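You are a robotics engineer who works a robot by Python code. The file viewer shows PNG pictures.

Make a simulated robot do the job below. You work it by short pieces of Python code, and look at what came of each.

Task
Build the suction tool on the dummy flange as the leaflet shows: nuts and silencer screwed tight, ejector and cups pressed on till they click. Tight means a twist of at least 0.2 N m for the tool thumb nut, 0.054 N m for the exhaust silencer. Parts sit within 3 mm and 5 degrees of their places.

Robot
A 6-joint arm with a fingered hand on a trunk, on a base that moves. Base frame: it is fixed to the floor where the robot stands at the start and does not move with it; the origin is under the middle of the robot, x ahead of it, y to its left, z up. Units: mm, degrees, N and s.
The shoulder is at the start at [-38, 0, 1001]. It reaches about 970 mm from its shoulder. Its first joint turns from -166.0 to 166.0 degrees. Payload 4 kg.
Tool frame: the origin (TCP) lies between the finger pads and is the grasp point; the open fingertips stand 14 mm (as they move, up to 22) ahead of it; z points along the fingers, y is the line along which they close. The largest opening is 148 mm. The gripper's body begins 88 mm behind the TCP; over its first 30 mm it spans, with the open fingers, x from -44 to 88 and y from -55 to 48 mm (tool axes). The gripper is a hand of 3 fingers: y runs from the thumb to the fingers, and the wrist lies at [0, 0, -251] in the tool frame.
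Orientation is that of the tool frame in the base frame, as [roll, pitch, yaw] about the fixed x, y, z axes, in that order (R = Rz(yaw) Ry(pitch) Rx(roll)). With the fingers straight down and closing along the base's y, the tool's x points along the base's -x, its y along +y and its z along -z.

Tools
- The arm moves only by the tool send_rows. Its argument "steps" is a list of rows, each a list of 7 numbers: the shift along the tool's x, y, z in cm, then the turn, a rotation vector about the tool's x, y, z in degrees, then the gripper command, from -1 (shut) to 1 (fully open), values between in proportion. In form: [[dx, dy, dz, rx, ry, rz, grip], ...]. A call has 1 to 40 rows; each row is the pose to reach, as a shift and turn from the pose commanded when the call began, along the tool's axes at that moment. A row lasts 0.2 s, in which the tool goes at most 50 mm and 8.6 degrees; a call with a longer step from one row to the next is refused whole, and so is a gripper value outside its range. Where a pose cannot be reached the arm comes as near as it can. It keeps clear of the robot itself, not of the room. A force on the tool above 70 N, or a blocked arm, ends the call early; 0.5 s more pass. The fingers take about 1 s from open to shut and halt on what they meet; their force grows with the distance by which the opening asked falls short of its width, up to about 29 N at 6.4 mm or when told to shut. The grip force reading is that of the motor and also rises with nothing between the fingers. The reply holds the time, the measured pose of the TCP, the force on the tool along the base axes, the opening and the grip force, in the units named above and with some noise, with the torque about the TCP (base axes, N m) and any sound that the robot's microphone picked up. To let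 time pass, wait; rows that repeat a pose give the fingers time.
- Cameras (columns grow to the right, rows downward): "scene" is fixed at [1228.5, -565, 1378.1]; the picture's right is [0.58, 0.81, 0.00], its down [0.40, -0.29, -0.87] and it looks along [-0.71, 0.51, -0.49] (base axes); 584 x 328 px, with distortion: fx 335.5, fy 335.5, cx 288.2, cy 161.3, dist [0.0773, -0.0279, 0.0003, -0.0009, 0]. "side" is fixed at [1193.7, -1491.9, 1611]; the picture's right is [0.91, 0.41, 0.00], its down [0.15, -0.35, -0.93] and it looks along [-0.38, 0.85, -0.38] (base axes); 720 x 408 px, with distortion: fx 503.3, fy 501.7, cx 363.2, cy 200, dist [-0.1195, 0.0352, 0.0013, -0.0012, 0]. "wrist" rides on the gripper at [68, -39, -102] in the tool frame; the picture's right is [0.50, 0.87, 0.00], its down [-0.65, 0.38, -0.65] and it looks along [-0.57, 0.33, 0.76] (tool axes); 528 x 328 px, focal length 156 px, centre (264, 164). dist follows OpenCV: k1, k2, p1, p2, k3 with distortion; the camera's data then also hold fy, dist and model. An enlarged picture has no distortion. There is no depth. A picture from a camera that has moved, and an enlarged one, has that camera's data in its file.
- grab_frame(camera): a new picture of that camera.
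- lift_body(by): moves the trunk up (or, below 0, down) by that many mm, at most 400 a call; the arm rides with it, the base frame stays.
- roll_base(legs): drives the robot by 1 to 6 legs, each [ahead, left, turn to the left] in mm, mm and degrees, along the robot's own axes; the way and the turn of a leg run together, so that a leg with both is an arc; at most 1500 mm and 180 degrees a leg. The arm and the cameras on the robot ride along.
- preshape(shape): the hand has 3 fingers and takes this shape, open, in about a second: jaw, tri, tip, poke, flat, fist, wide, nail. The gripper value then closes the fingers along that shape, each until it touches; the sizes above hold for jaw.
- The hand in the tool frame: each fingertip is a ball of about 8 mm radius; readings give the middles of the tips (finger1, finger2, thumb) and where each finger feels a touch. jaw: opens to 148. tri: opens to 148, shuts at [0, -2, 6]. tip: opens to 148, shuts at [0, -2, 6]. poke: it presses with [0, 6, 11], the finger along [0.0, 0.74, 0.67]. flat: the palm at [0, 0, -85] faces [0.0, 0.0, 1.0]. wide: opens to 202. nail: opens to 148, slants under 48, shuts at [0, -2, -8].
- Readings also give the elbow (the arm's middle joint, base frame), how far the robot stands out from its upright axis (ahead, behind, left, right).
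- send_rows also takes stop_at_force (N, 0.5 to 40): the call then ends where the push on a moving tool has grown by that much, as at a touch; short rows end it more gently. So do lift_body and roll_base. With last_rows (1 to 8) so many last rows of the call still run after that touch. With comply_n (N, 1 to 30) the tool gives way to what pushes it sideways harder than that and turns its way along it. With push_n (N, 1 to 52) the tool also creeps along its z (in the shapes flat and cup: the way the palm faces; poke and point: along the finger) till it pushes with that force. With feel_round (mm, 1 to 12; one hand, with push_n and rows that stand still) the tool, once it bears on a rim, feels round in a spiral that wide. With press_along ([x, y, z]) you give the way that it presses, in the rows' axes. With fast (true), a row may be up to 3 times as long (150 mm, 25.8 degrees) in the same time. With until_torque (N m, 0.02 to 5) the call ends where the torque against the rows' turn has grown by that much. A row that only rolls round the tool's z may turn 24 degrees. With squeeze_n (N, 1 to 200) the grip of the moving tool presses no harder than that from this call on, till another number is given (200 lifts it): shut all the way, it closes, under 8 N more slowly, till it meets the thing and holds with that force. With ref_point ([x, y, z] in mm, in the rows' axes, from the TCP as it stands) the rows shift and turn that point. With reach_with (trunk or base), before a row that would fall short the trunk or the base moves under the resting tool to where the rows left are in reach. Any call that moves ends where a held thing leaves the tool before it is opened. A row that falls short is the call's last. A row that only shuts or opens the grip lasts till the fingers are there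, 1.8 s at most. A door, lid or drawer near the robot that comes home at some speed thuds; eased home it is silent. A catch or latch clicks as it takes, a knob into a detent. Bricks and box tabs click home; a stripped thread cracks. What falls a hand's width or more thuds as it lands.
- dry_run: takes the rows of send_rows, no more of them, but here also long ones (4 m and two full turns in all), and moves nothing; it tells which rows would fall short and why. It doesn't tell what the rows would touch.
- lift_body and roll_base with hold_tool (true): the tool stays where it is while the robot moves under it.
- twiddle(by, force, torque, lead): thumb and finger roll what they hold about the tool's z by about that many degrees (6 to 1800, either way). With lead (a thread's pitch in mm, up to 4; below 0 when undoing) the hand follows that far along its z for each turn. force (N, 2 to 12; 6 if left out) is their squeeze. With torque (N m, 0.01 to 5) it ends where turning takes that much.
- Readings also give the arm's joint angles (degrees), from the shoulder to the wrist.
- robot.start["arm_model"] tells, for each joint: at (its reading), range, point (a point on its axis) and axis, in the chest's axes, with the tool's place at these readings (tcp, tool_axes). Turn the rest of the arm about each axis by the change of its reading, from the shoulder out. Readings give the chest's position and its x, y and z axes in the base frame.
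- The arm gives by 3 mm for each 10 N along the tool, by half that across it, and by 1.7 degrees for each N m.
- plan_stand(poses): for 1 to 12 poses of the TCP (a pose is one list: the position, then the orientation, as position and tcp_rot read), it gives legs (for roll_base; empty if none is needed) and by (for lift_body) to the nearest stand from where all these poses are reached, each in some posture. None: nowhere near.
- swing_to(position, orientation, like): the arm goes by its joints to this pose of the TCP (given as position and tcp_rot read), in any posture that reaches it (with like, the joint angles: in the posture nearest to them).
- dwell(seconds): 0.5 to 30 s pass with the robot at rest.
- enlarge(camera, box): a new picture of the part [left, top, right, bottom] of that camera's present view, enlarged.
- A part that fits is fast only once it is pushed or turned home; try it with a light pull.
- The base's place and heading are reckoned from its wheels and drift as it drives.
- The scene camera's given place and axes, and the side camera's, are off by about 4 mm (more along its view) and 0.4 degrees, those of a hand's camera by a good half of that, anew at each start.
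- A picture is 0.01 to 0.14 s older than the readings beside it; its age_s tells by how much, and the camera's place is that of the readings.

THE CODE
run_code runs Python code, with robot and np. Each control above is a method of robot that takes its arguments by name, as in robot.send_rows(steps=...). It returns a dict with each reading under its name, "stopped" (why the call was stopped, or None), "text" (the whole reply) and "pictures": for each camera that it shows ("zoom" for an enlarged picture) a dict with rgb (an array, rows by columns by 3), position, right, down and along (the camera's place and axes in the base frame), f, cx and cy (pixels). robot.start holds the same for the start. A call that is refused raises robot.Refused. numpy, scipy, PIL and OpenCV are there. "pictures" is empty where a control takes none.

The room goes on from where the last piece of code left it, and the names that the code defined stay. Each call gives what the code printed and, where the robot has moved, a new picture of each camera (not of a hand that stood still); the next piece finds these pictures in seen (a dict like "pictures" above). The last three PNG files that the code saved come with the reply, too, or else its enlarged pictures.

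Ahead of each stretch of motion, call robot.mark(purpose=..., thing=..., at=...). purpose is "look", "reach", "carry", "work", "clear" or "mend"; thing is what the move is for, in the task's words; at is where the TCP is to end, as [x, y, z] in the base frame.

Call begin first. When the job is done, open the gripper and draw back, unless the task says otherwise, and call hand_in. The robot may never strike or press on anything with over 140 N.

Request:
begin()

```text
The code runs in /workdir/runs/start0.
time_s: 0.0
position: [396.2, -155.0, 1144.9]
tcp_rot: [180.0, 0.1, 180.0]
ft_force: [0.0, 0.9, 0.7]
moment: [0.03, 0.03, 0.03]
finger_gap: 147.8
finger_force: 0.0
shape: jaw
fingertips: [[70.8, 41.7, 5.6], [-71.1, 41.5, 5.9], [-0.8, -82.4, 5.5]]
joint angles: [24.3, 1.3, 0.0, 78.6, 4.6, 89.8, -113.9]
elbow: [79.3, -20.2, 1356.7]
trunk travel left (down, up): [-150.0, 167.0]
robot x, y, heading: [0.6, -2.5, 0.1]
stands out: [477.0, 316.0, 392.0, 260.0]
chest position: [-67.5, -0.0, 1006.2]
chest axes: [[0.9806, 0.0, -0.196], [0.0, 1.0, 0.0], [0.196, 0.0, 0.9806]]
at 0 s; pictures: scene, wrist, side
```

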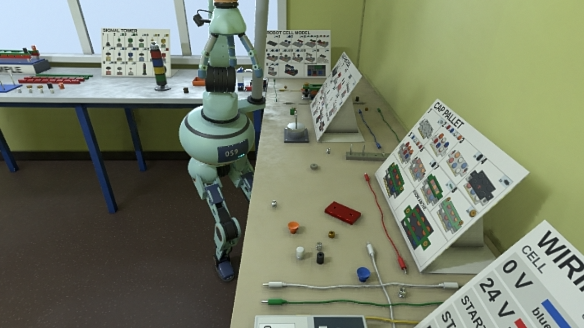

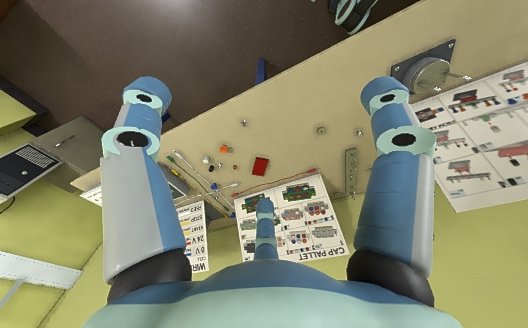

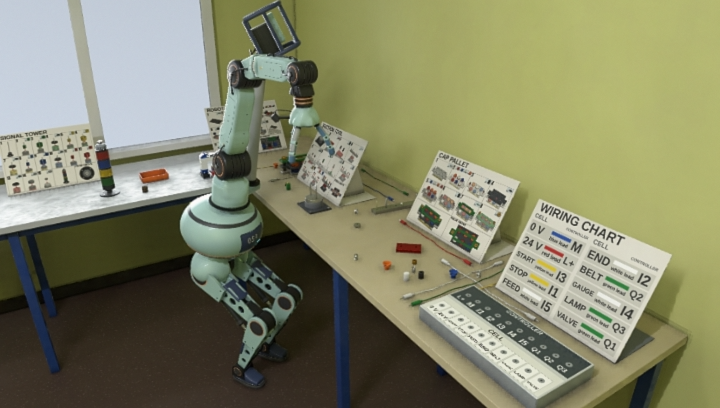

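```python
print(robot.start.keys())
for k,v in robot.start.items():
    if k not in('pictures','text'): print(k,v)
for c,p in robot.start['pictures'].items():
    print(c,{k:v for k,v in p.items() if k!='rgb'})
r=robot.enlarge(camera='side',box=[285,110,385,220])
print(r['text'])
r=robot.enlarge(camera='scene',box=[270,40,390,160])
r=robot.enlarge(camera='wrist',box=[400,40,528,220])
```

```text
dict_keys(['stopped', 'text', 'time_s', 'position', 'tcp_rot', 'ft_force', 'moment', 'finger_gap', 'finger_force', 'shape', 'fingertips', 'joint angles', 'elbow', 'trunk travel left (down, up)', 'robot x, y, heading', 'stands out', 'chest position', 'chest axes', 'pictures', 'arm_model'])
stopped None
time_s 0.0
position [396.2, -155.0, 1144.9]
tcp_rot [180.0, 0.1, 180.0]
ft_force [0.0, 0.9, 0.7]
moment [0.03, 0.03, 0.03]
finger_gap 147.8
finger_force 0.0
shape jaw
fingertips [[70.8, 41.7, 5.6], [-71.1, 41.5, 5.9], [-0.8, -82.4, 5.5]]
joint angles [24.3, 1.3, 0.0, 78.6, 4.6, 89.8, -113.9]
elbow [79.3, -20.2, 1356.7]
trunk travel left (down, up) [-150.0, 167.0]
robot x, y, heading [0.6, -2.5, 0.1]
stands out [477.0, 316.0, 392.0, 260.0]
chest position [-67.5, -0.0, 1006.2]
chest axes [[0.9806, 0.0, -0.196], [0.0, 1.0, 0.0], [0.196, 0.0, 0.9806]]
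arm_model {'at': [24.27, 1.31, 0.0, 78.57, 4.63, 89.77, -113.88], 'range': [[-164.0, 164.0], [-84.0, 118.0], [0.0, 0.0], [2.0, 147.0], [-164.0, 164.0], [-115.0, 115.0], [-172.0, 172.0]], 'point': [[30.0, 0.0, -167.5], [30.0, 0.0, 0.0], [32.3, -1.1, 112.3], [72.4, -19.1, 373.4], [165.6, -61.1, 430.3], [376.5, -156.2, 471.6], [390.2, -156.2, 403.0]], 'axis': [[0.0, 0.0, -1.0], [0.411, 0.9116, 0.0], [0.0, 0.0, 0.0], [0.411, 0.9116, 0.0], [0.8974, -0.4046, 0.1757], [0.3968, 0.9145, 0.0795], [0.1965, 0.0, -0.9805]], 'slides': [False, False, False, False, False, False, False], 'tcp': [425.7, -156.2, 225.8], 'tool_axes': [[-0.9805, -0.0001, -0.1965], [-0.0001, 1.0, 0.0], [0.1965, 0.0, -0.9805]]}
scene {'position': array([1228.5, -565. , 1378.1]), 'right': array([0.5818, 0.8133, 0.    ]), 'down': array([ 0.4004, -0.2864, -0.8704]), 'along': array([-0.7079,  0.5064, -0.4923]), 'f': 335.5, 'cx': 288.2, 'cy': 161.3, 'fy': 335.5, 'dist': array([ 0.0773, -0.0279,  0.0003, -0.0009,  0.    ]), 'model': 'radial', 'age_s': 0.12}
wrist {'position': array([ 327. , -195.2, 1246.5]), 'right': array([-0.4989,  0.8667, -0.0009]), 'down': array([0.6543, 0.3773, 0.6553]), 'along': array([ 0.5683,  0.3264, -0.7553]), 'f': 155.8, 'cx': 264.0, 'cy': 164.0, 'age_s': 0.113}
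side {'position': array([ 1193.7, -1491.9,  1611. ]), 'right': array([0.9141, 0.4054, 0.    ]), 'down': array([ 0.1536, -0.3464, -0.9254]), 'along': array([-0.3752,  0.846 , -0.3789]), 'f': 503.3, 'cx': 363.2, 'cy': 200.0, 'fy': 501.7, 'dist': array([-0.1195,  0.0352,  0.0013, -0.0012,  0.    ]), 'model': 'radial', 'age_s': 0.115}
3.71 times; it has an f, cx and cy of its own
at 0 s; pictures: 002_zoom.png, 003_zoom.png, 004_zoom.png
```

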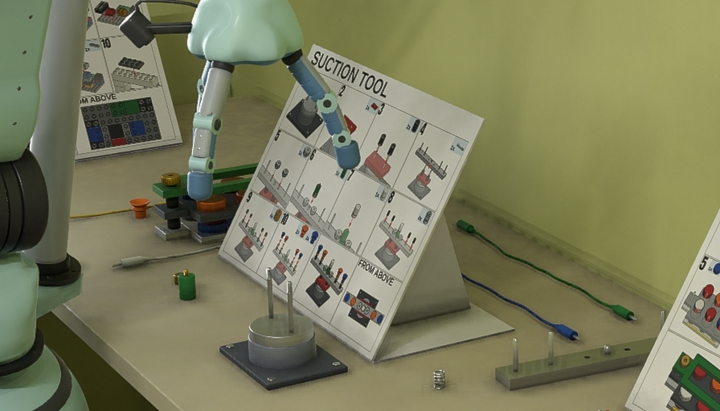

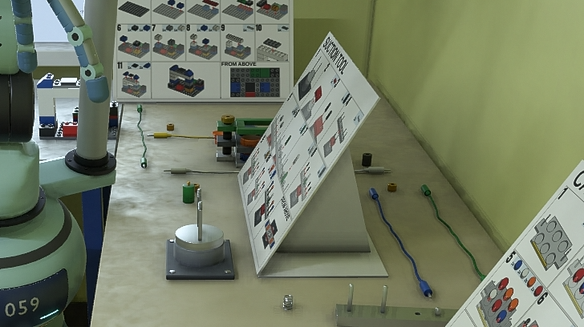

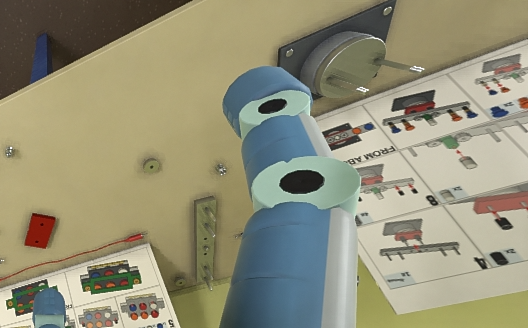

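```python
from PIL import Image
import cv2
def zoom(cam,box,name=None,scale=1):
    r=robot.enlarge(camera=cam,box=list(box))
    p=r['pictures']['zoom']
    if name:
        im=Image.fromarray(p['rgb'])
        if scale!=1: im=im.resize((int(im.width*scale),int(im.height*scale)),Image.LANCZOS)
        im.save(name)
    return p
a=zoom('side',[295,120,370,210],'a.png',2.2)
b=zoom('wrist',[425,55,528,140],'b.png',2.2)
c=zoom('wrist',[425,130,528,215],'c.png',2.2)
print(a['rgb'].shape,b['rgb'].shape,{k:v for k,v in a.items() if k!='rgb'})
```

```text
(411, 720, 3) (328, 528, 3) {'position': array([ 1193.7, -1491.9,  1611. ]), 'right': array([0.9141, 0.4054, 0.    ]), 'down': array([ 0.1536, -0.3464, -0.9254]), 'along': array([-0.3752,  0.846 , -0.3789]), 'f': 2282.0, 'cx': 499.8, 'cy': 365.8, 'age_s': 0.115}
at 0 s; pictures: a.png, b.png, c.png
```

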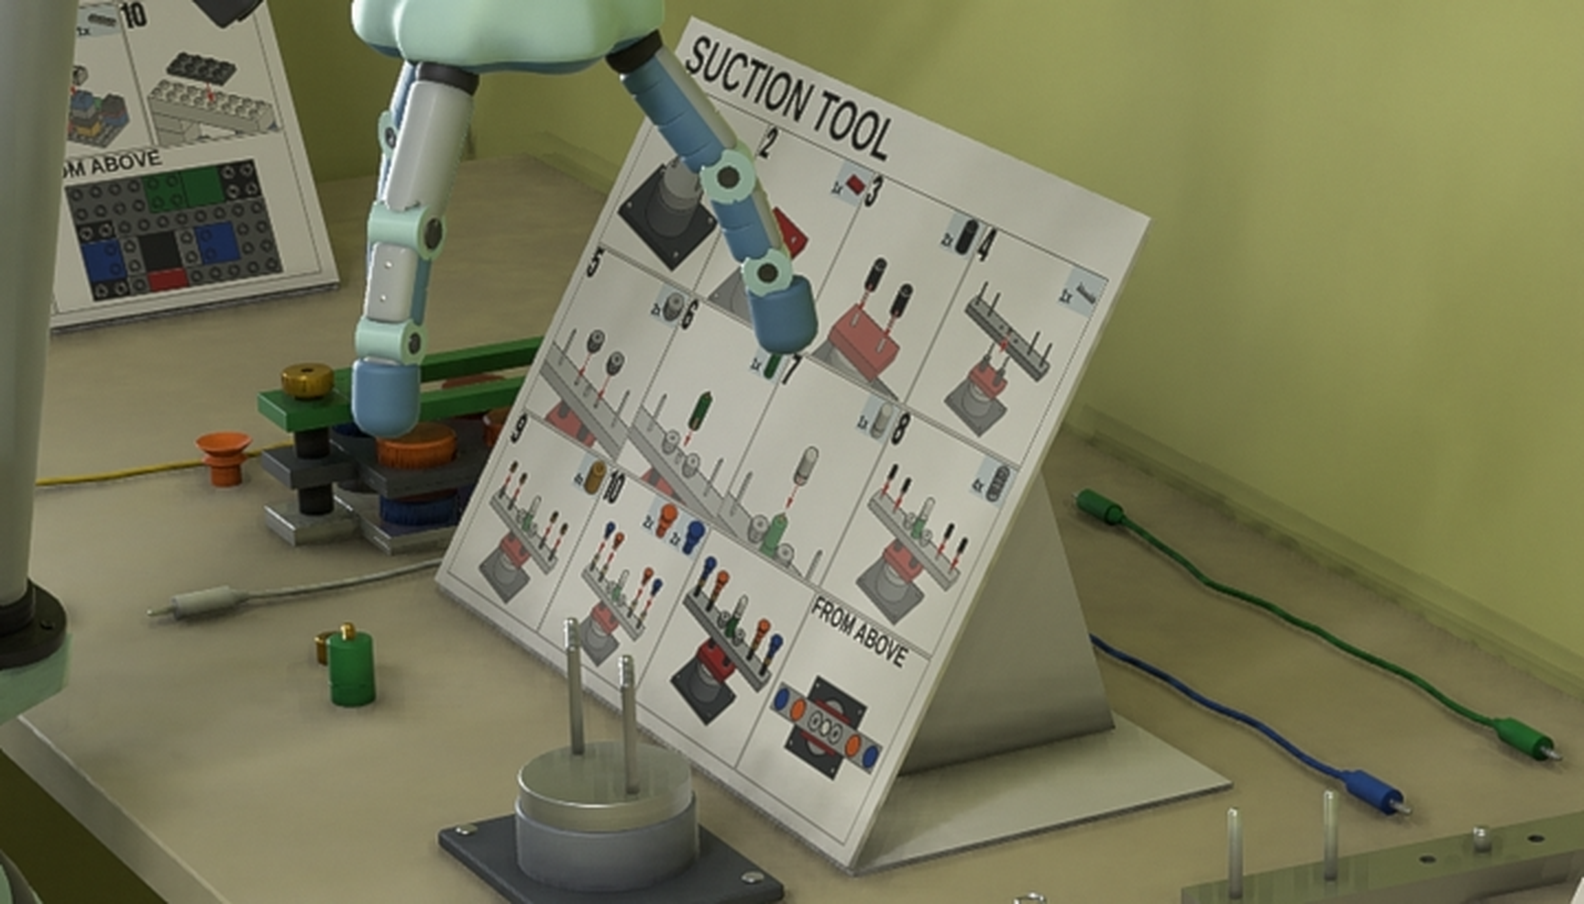

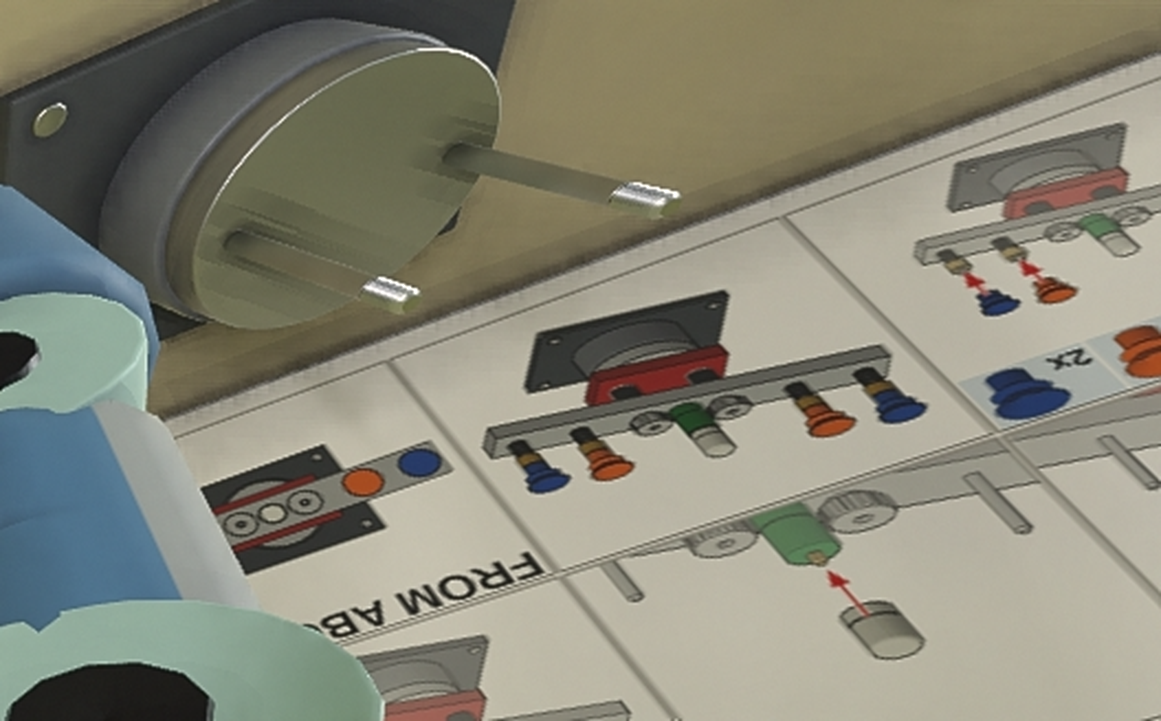

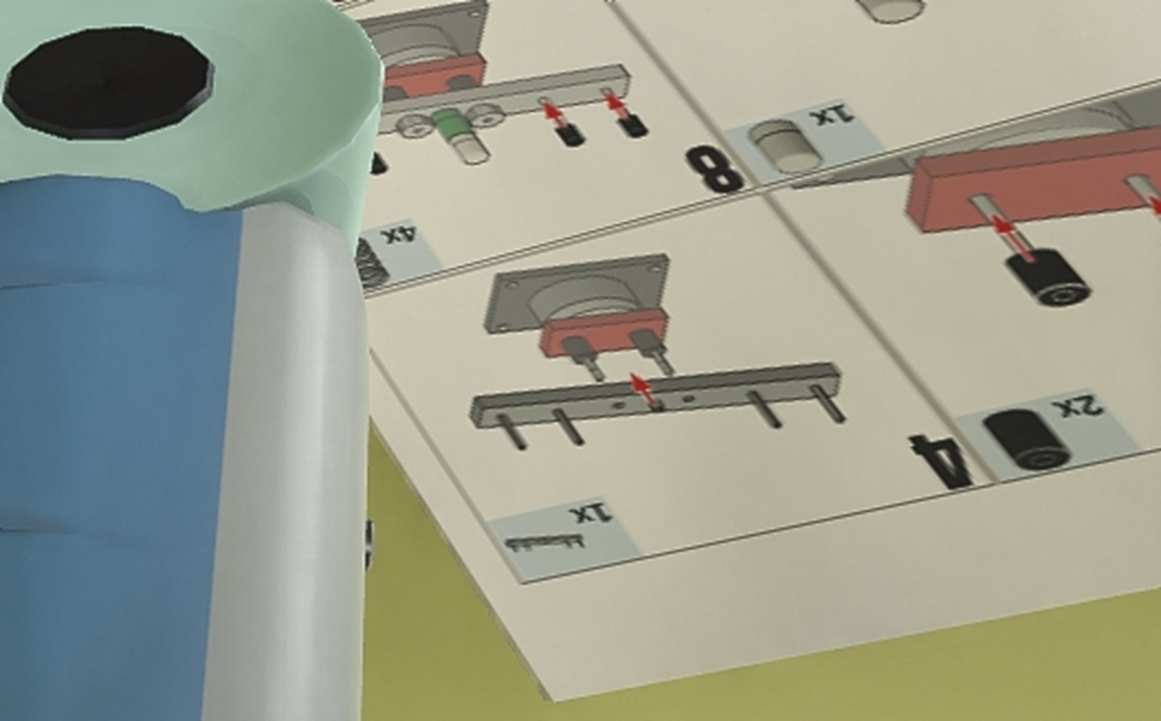

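```python
a=zoom('scene',[255,185,415,305],'a.png',2.4)
b=zoom('scene',[255,90,415,190],'b.png',2.4)
c=zoom('side',[330,200,490,310],'c.png',2.2)
```

```text
at 0 s; pictures: a.png, b.png, c.png
```

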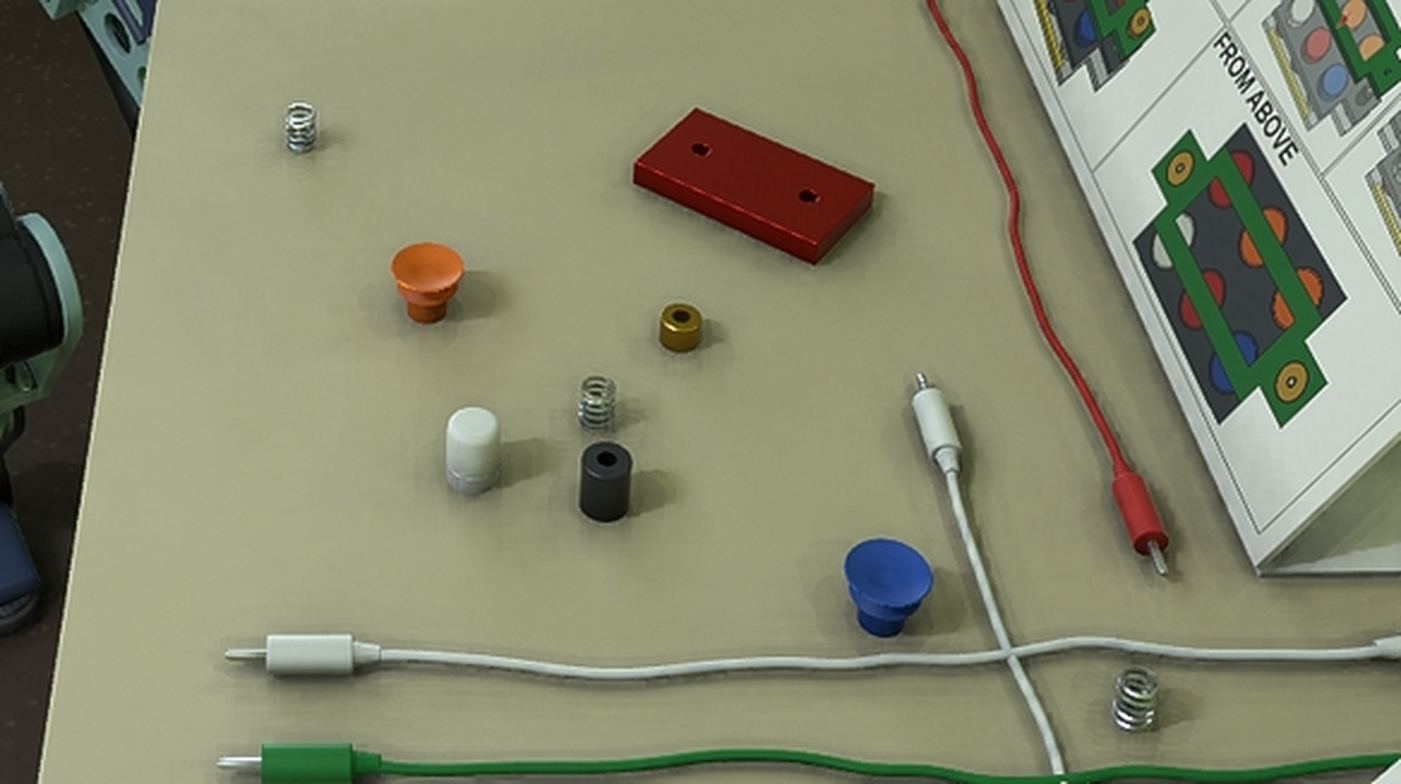

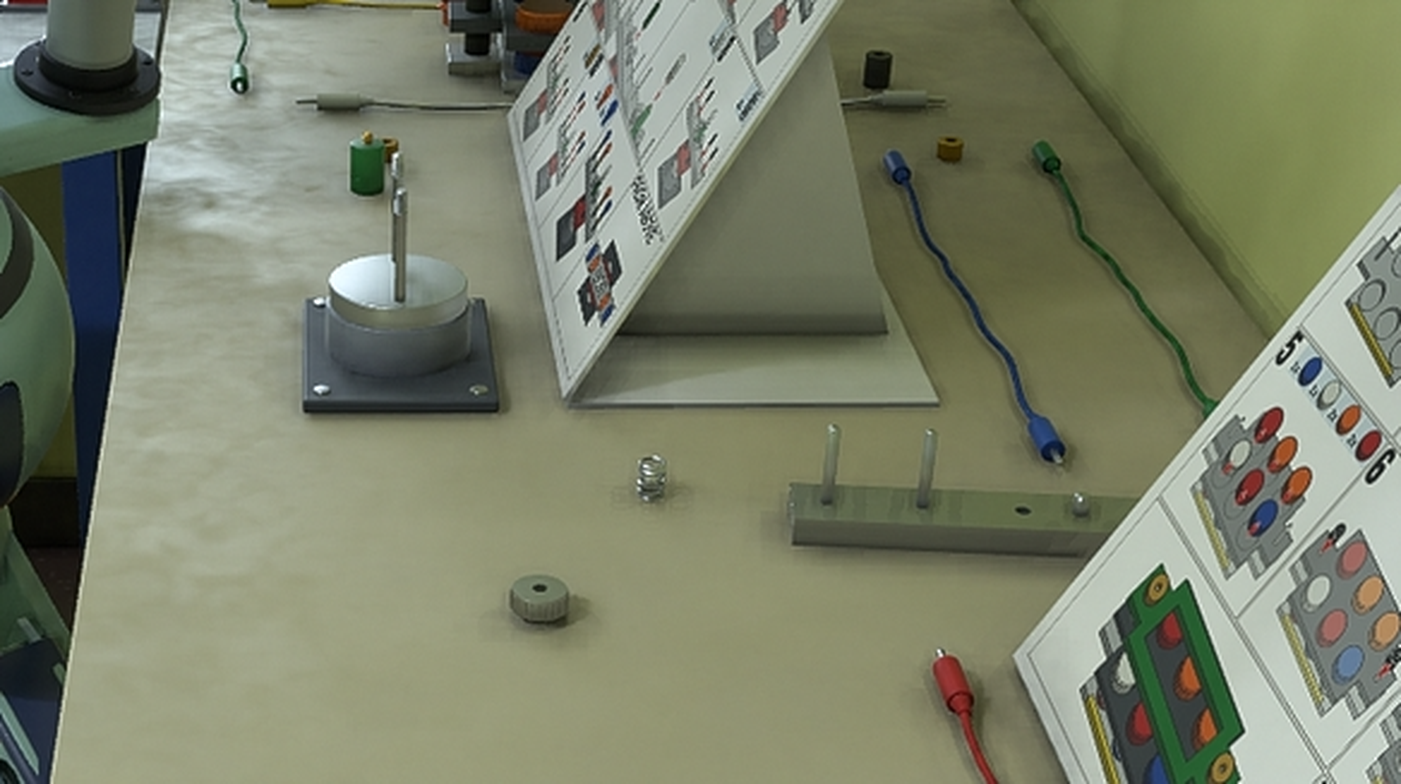

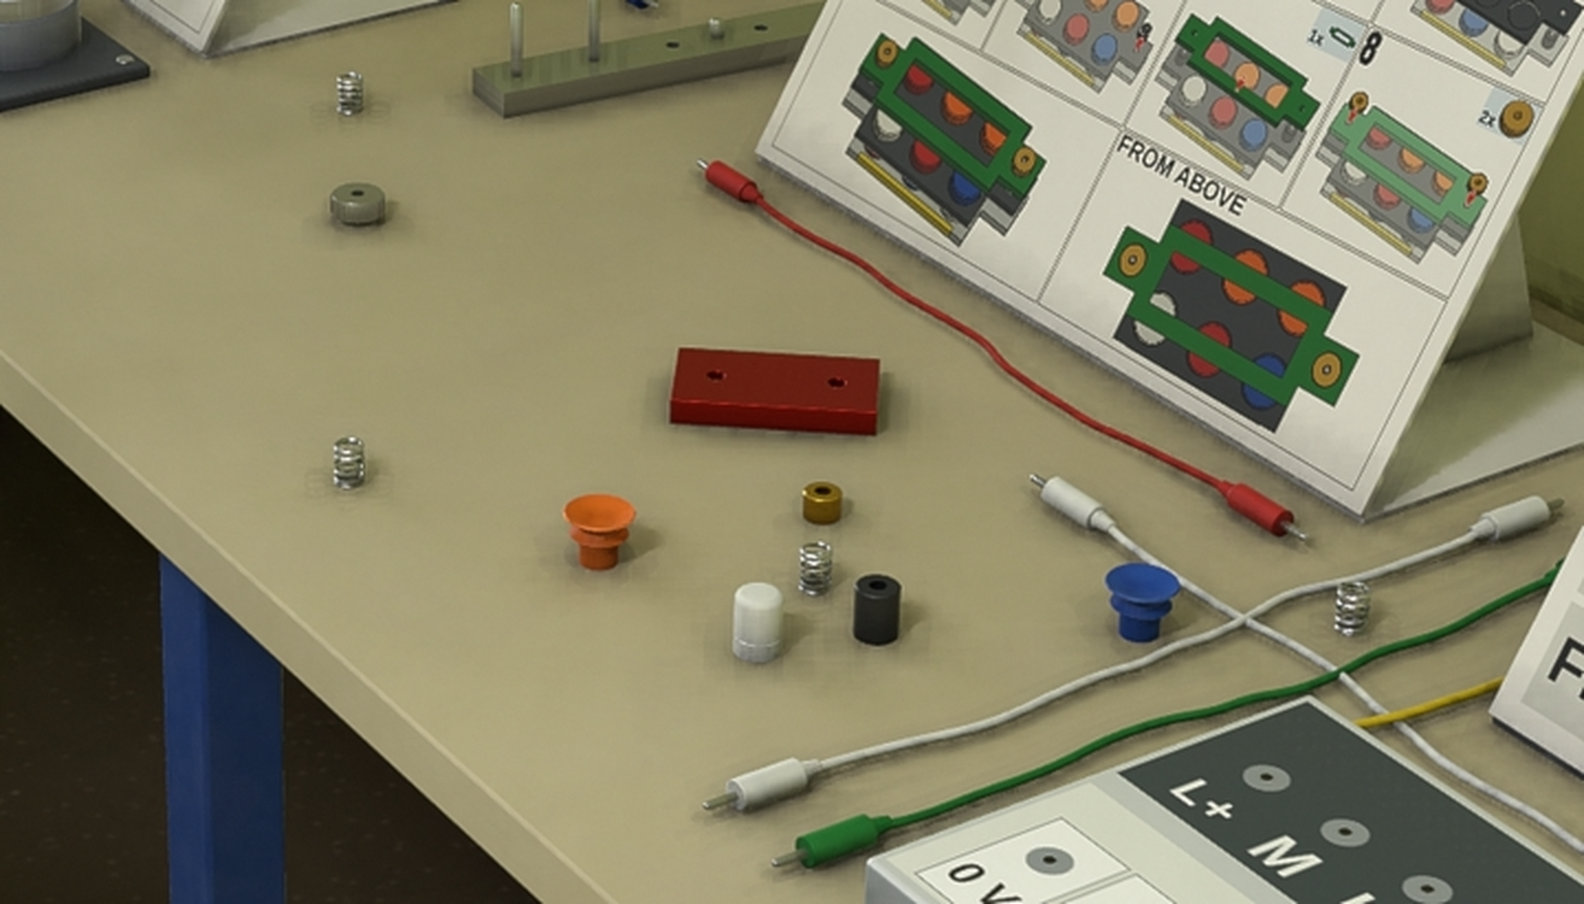

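```python
a=zoom('wrist',[165,110,290,210],'a.png',2.6)
b=zoom('wrist',[280,95,400,200],'b.png',2.6)
c=zoom('side',[245,140,365,220],'c.png',2.2)
```

```text
at 0 s; pictures: a.png, b.png, c.png
```

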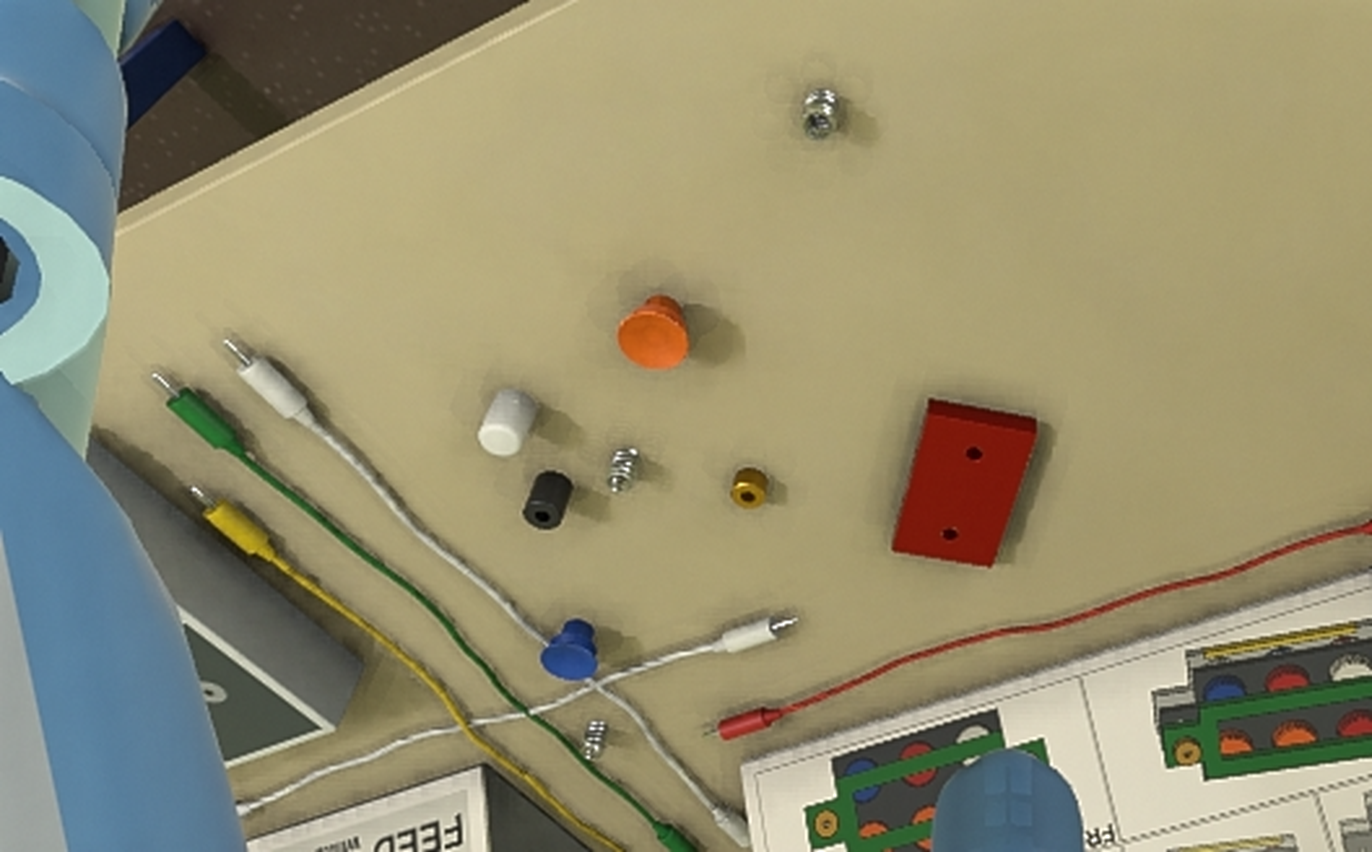

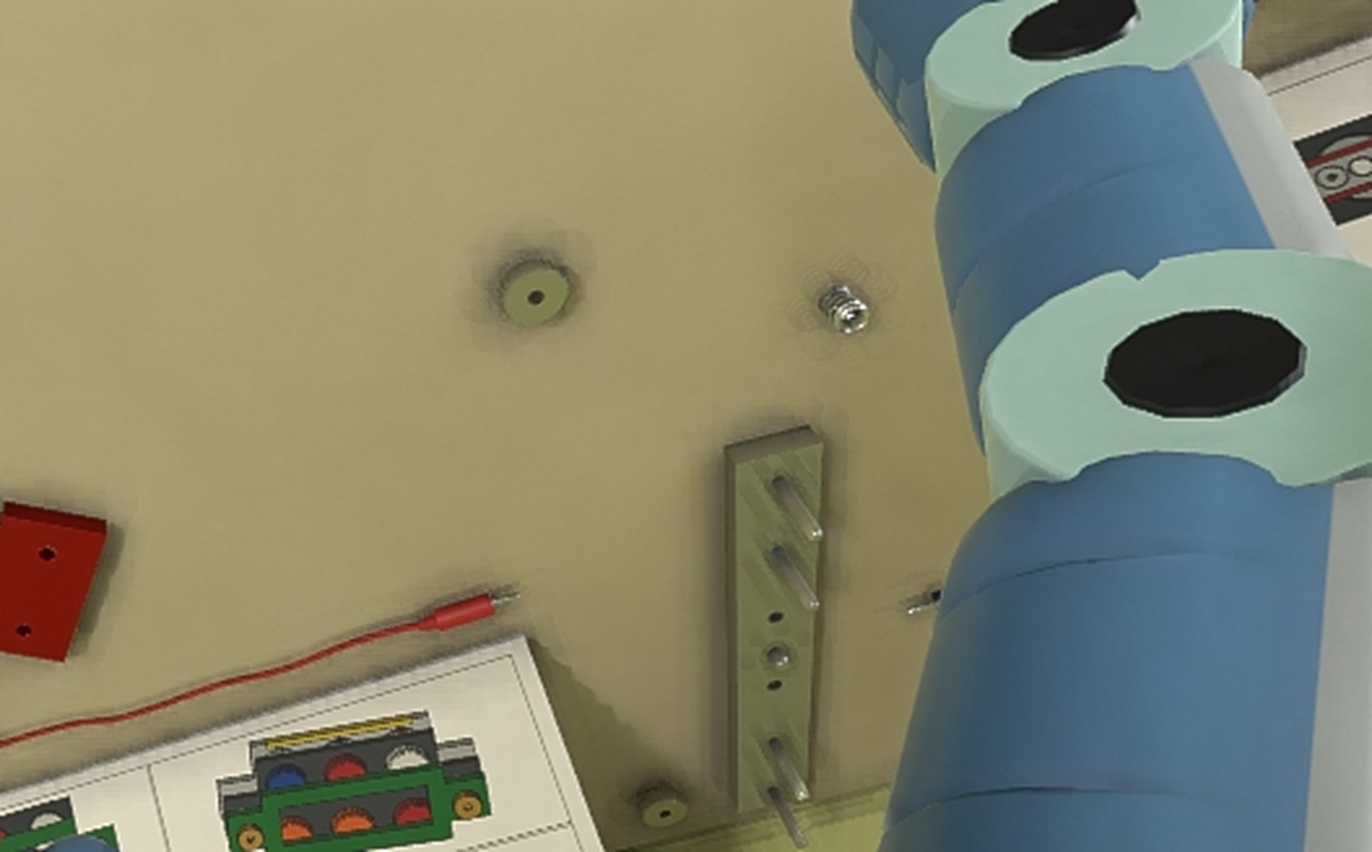

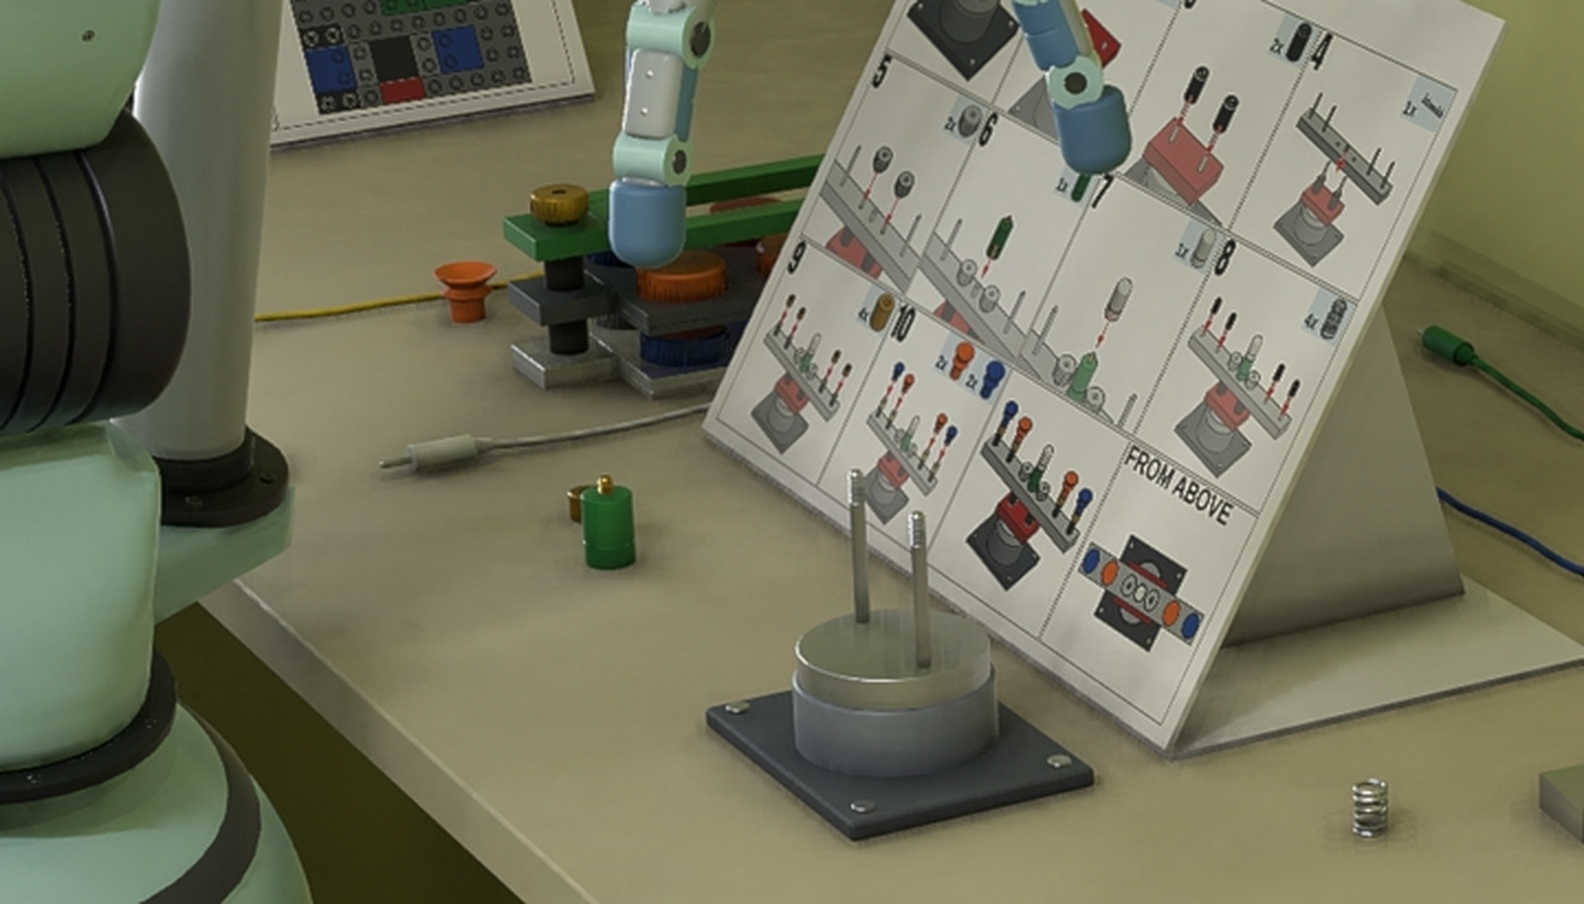

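```python
a=zoom('scene',[262,65,362,125],'a.png',2.4)
b=zoom('scene',[330,80,430,140],'b.png',2.4)
c=zoom('side',[350,150,470,230],'c.png',2.2)
```

```text
at 0 s; pictures: a.png, b.png, c.png
```

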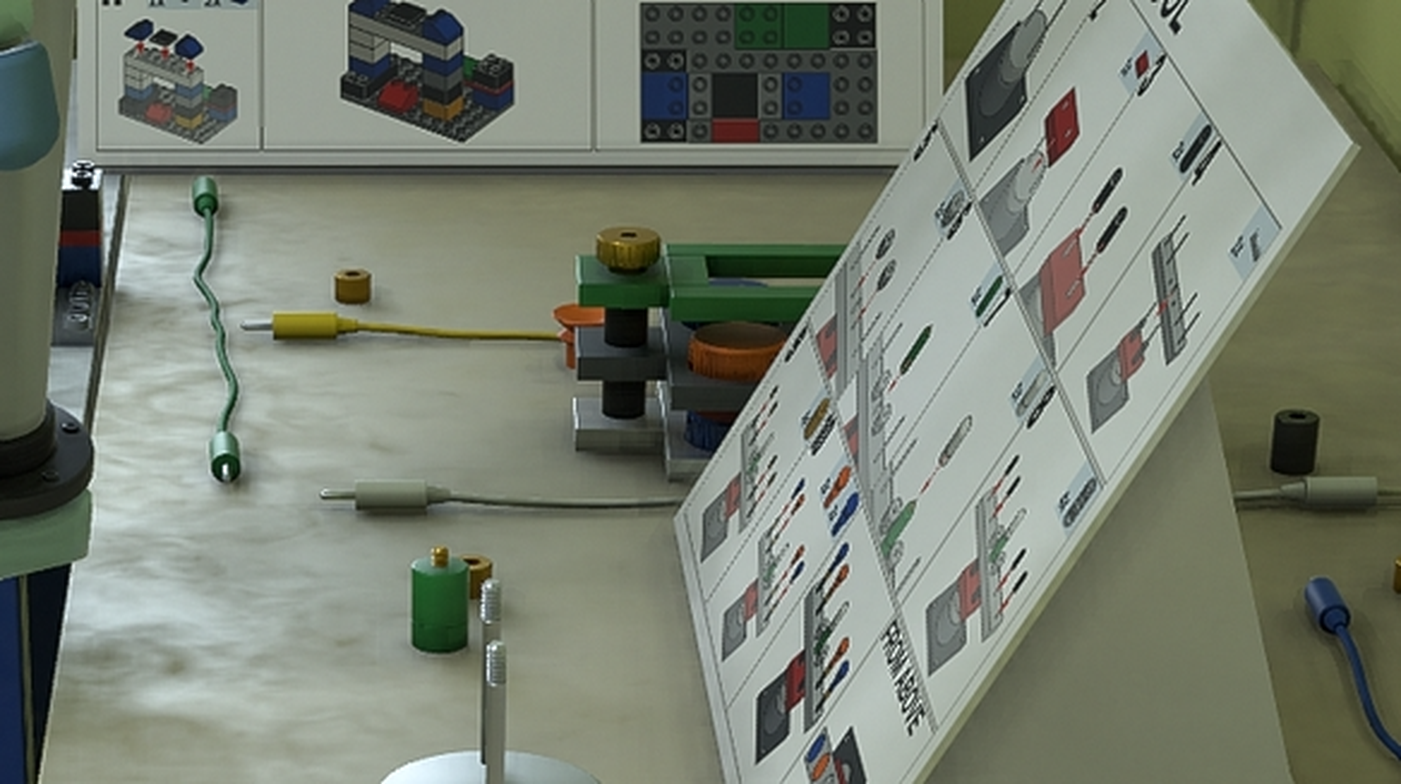

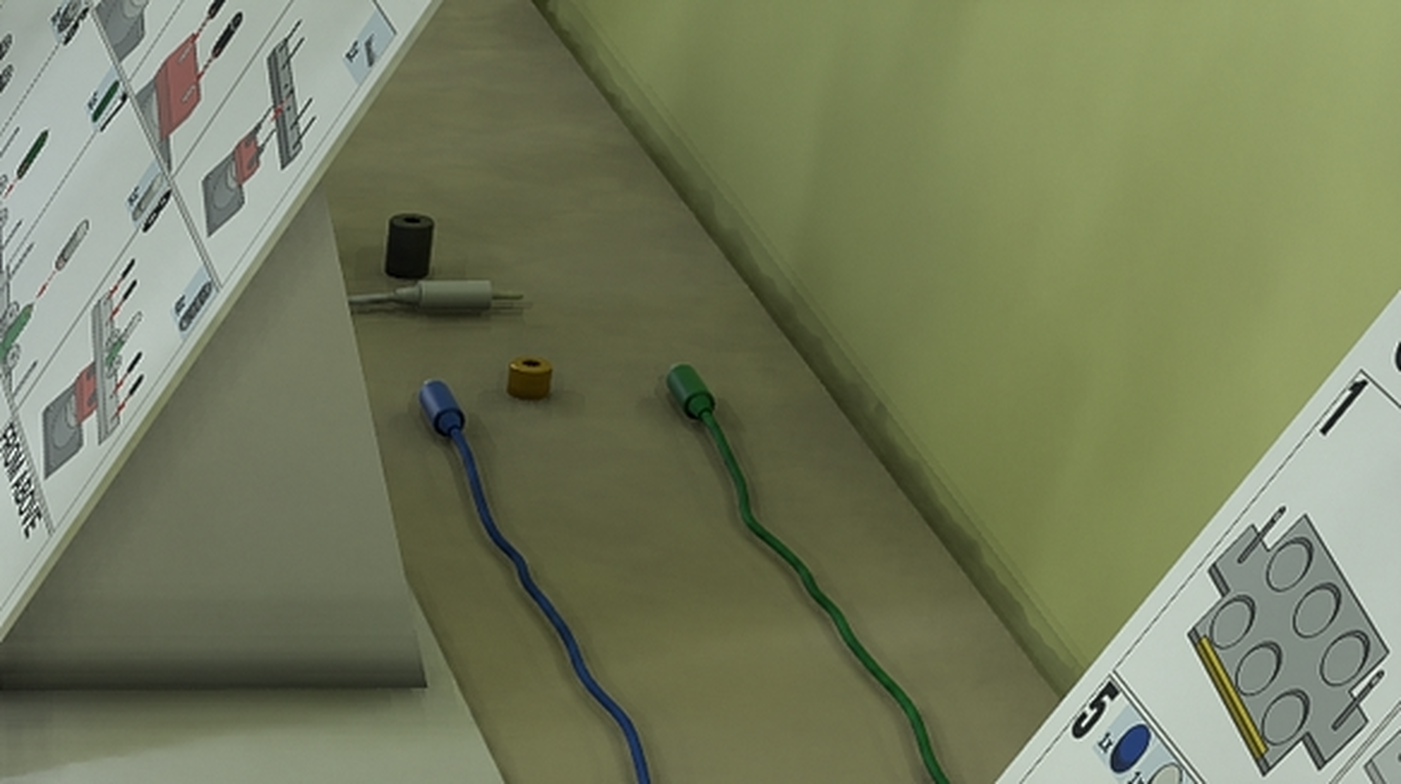

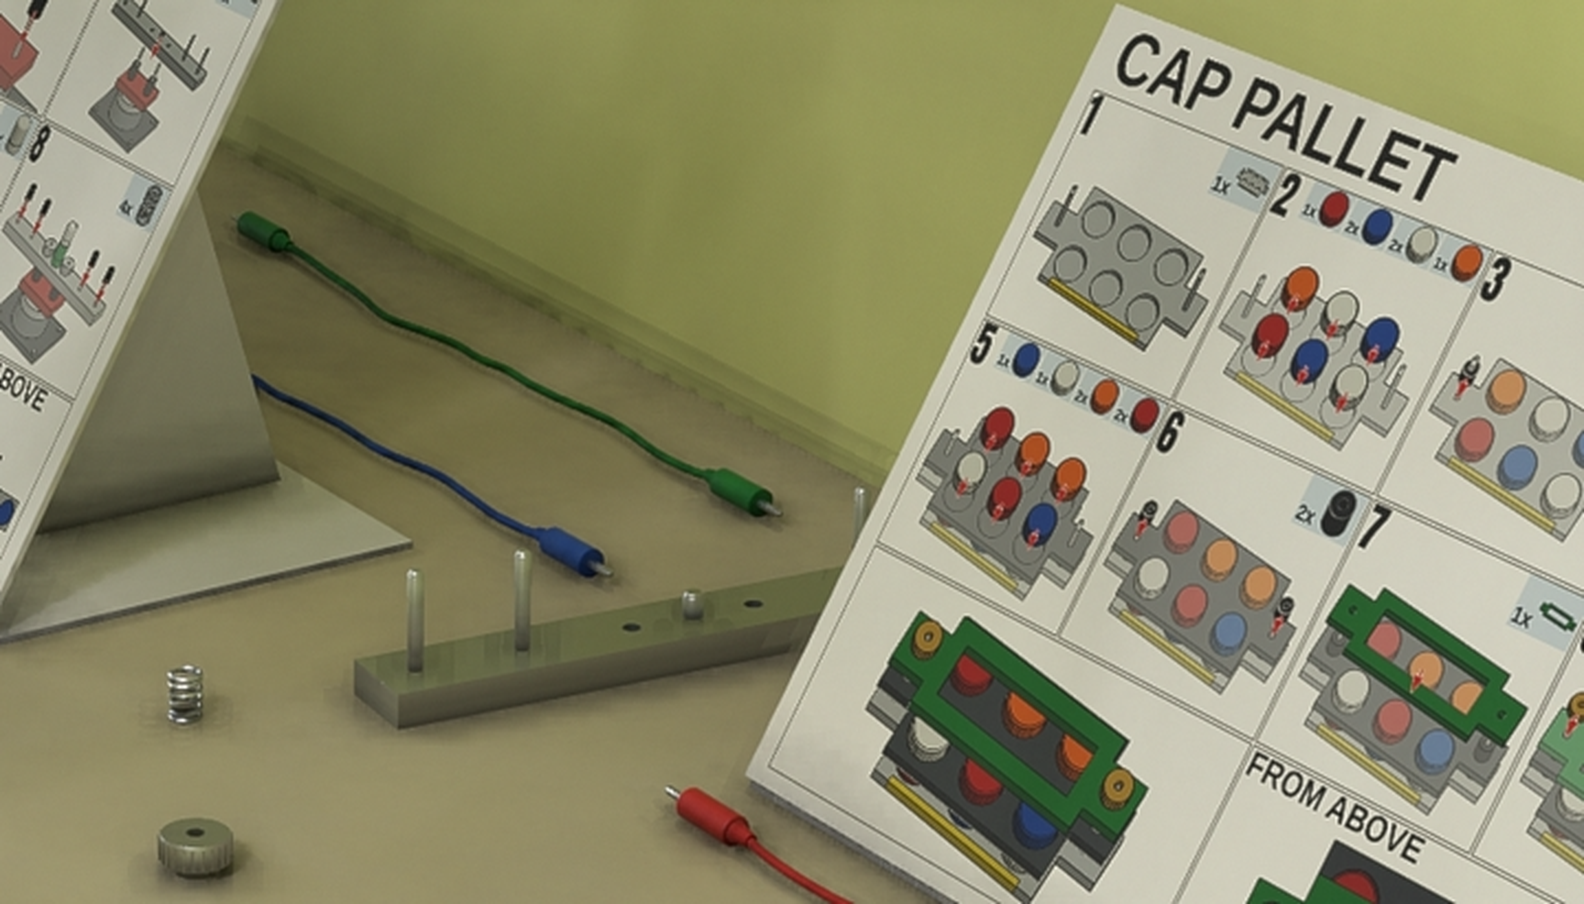

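```python
from scipy.spatial.transform import Rotation as Rot
from scipy.optimize import least_squares
np.set_printoptions(precision=2,suppress=True,linewidth=150)
def zoom(cam,box,name=None,scale=1):
    r=robot.enlarge(camera=cam,box=[float(v) for v in box])
    p=dict(r['pictures']['zoom']); p['s']=scale; p['cam']=cam
    if name:
        im=Image.fromarray(p['rgb'])
        if scale!=1: im=im.resize((int(round(im.width*scale)),int(round(im.height*scale))),Image.LANCZOS)
        im.save(name)
    return p
def ray(p,u,v):
    s=p.get('s',1)
    u=(u+0.5)/s-0.5; v=(v+0.5)/s-0.5
    d=p['along']+p['right']*(u-p['cx'])/p['f']+p['down']*(v-p['cy'])/p.get('fy',p['f'])
    return np.array(p['position'],float),d/np.linalg.norm(d)
def proj(p,X):
    d=np.array(X,float)-p['position']; z=d@p['along']; s=p.get('s',1)
    u=p['cx']+p['f']*(d@p['right'])/z; v=p['cy']+p.get('fy',p['f'])*(d@p['down'])/z
    return np.array([(u+0.5)*s-0.5,(v+0.5)*s-0.5])
def tri(*obs):
    A=np.zeros((3,3));b=np.zeros(3);rs=[]
    for p,u,v in obs:
        o,d=ray(p,u,v);M=np.eye(3)-np.outer(d,d);A+=M;b+=M@o;rs.append((o,M))
    X=np.linalg.solve(A,b)
    return X,np.array([np.linalg.norm(M@(X-o)) for o,M in rs])
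def onz(p,u,v,z):
    o,d=ray(p,u,v);return o+d*(z-o[2])/d[2]
sA=zoom('scene',[255,185,415,305],None,2.4)
sB=zoom('scene',[255,90,415,190],None,2.4)
dA=zoom('side',[330,200,490,310],None,2.2)
wA=zoom('wrist',[165,110,290,210],None,2.6)
wB=zoom('wrist',[280,95,400,200],None,2.6)
dB=zoom('side',[245,140,365,220],None,2.2)
sC=zoom('scene',[262,65,362,125],None,2.4)
sD=zoom('scene',[330,80,430,140],None,2.4)
dC=zoom('side',[350,150,470,230],None,2.2)
wb=zoom('wrist',[425,55,528,140],None,2.2)
da=zoom('side',[295,120,370,210],None,2.2)
F={
'ph1':[(sA,700,149),(dA,715,375),(wA,974,453)],
'ph2':[(sA,808,196),(dA,836,382),(wA,950,534)],
'collarA':[(sA,681,316),(dA,822,491),(wA,748,495)],
'spacerA':[(sA,607,459),(dA,877,585),(wA,543,515)],
'orangeA':[(sA,427,266),(dA,600,513),(wA,653,339)],
'blueA':[(sA,888,570),(dA,1142,583),(wA,568,657)],
'sil':[(sA,473,425),(dA,757,596),(wA,500,437)],
'nutA':[(sB,539,588),(dA,357,193),(wB,536,297)],
'barh1':[(sB,1023,510),(dC,631,627),(wB,775,617)],
'barh2':[(dC,753,603),(wB,773,685)],
'nip':[(sB,1080,497),(dC,692,594),(wB,781,659)],
'st1top':[(sB,833,427),(dC,414,572),(wB,818,535)],
'st2top':[(sB,930,432),(dC,522,553),(wB,815,605)],
'st1bot':[(sB,828,501),(dC,416,668),(wB,778,482)],
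'st2bot':[(sB,924,504),(dC,523,648),(wB,776,552)],
'studLtop':[(sC,490,583),(dB,854,472),(wb,668,206)],
'studRtop':[(sC,496,645),(dB,917,514),(wb,408,303)],
'studRbot':[(sB,400,299),(dB,923,664),(wb,236,240)],
'studLbot':[(dB,862,620),(wb,453,153)],
'ejtop':[(sC,439,549),(dB,604,478)],
}
for k,o in F.items():
    X,e=tri(*o);print(k,X,e)
```

```text
ph1 [676.52  -6.74 790.2 ] [1.06 5.48 4.54]
ph2 [726.78   8.21 790.21] [1.05 5.3  4.37]
collarA [751.73 -85.68 790.47] [0.84 5.32 4.61]
spacerA [ 800.8  -165.74  801.05] [1.   5.09 4.32]
orangeA [ 680.84 -156.34  801.09] [0.87 5.65 4.9 ]
blueA [ 894.13 -123.15  800.67] [0.26 5.57 5.6 ]
sil [ 762.02 -196.11  803.52] [0.7  5.14 4.65]
nutA [457.56  97.66 791.75] [1.09 5.92 4.92]
barh1 [531.36 329.18 790.48] [1.06 5.84 4.85]
barh2 [565.9  370.5  789.87] [5.51 5.51]
nip [547.42 348.76 798.07] [1.1  6.97 6.02]
st1top [471.58 260.48 829.3 ] [1.33 5.57 4.39]
st2top [500.27 294.68 828.52] [1.52 5.72 4.38]
st1bot [472.78 260.44 791.13] [1.03 5.83 4.87]
st2bot [501.76 294.08 791.16] [0.88 5.6  4.94]
studLtop [185.06 221.38 883.83] [1.02 5.97 5.13]
studRtop [228.23 191.59 883.79] [1.04 6.05 5.12]
studRbot [228.23 191.38 824.43] [0.88 6.29 5.58]
studLbot [185.83 221.06 824.65] [6.08 6.08]
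ejtop [ 13.59 326.48 821.47] [1.36 1.36]
at 0 s; pictures: 025_zoom.png, 026_zoom.png, 027_zoom.png
```

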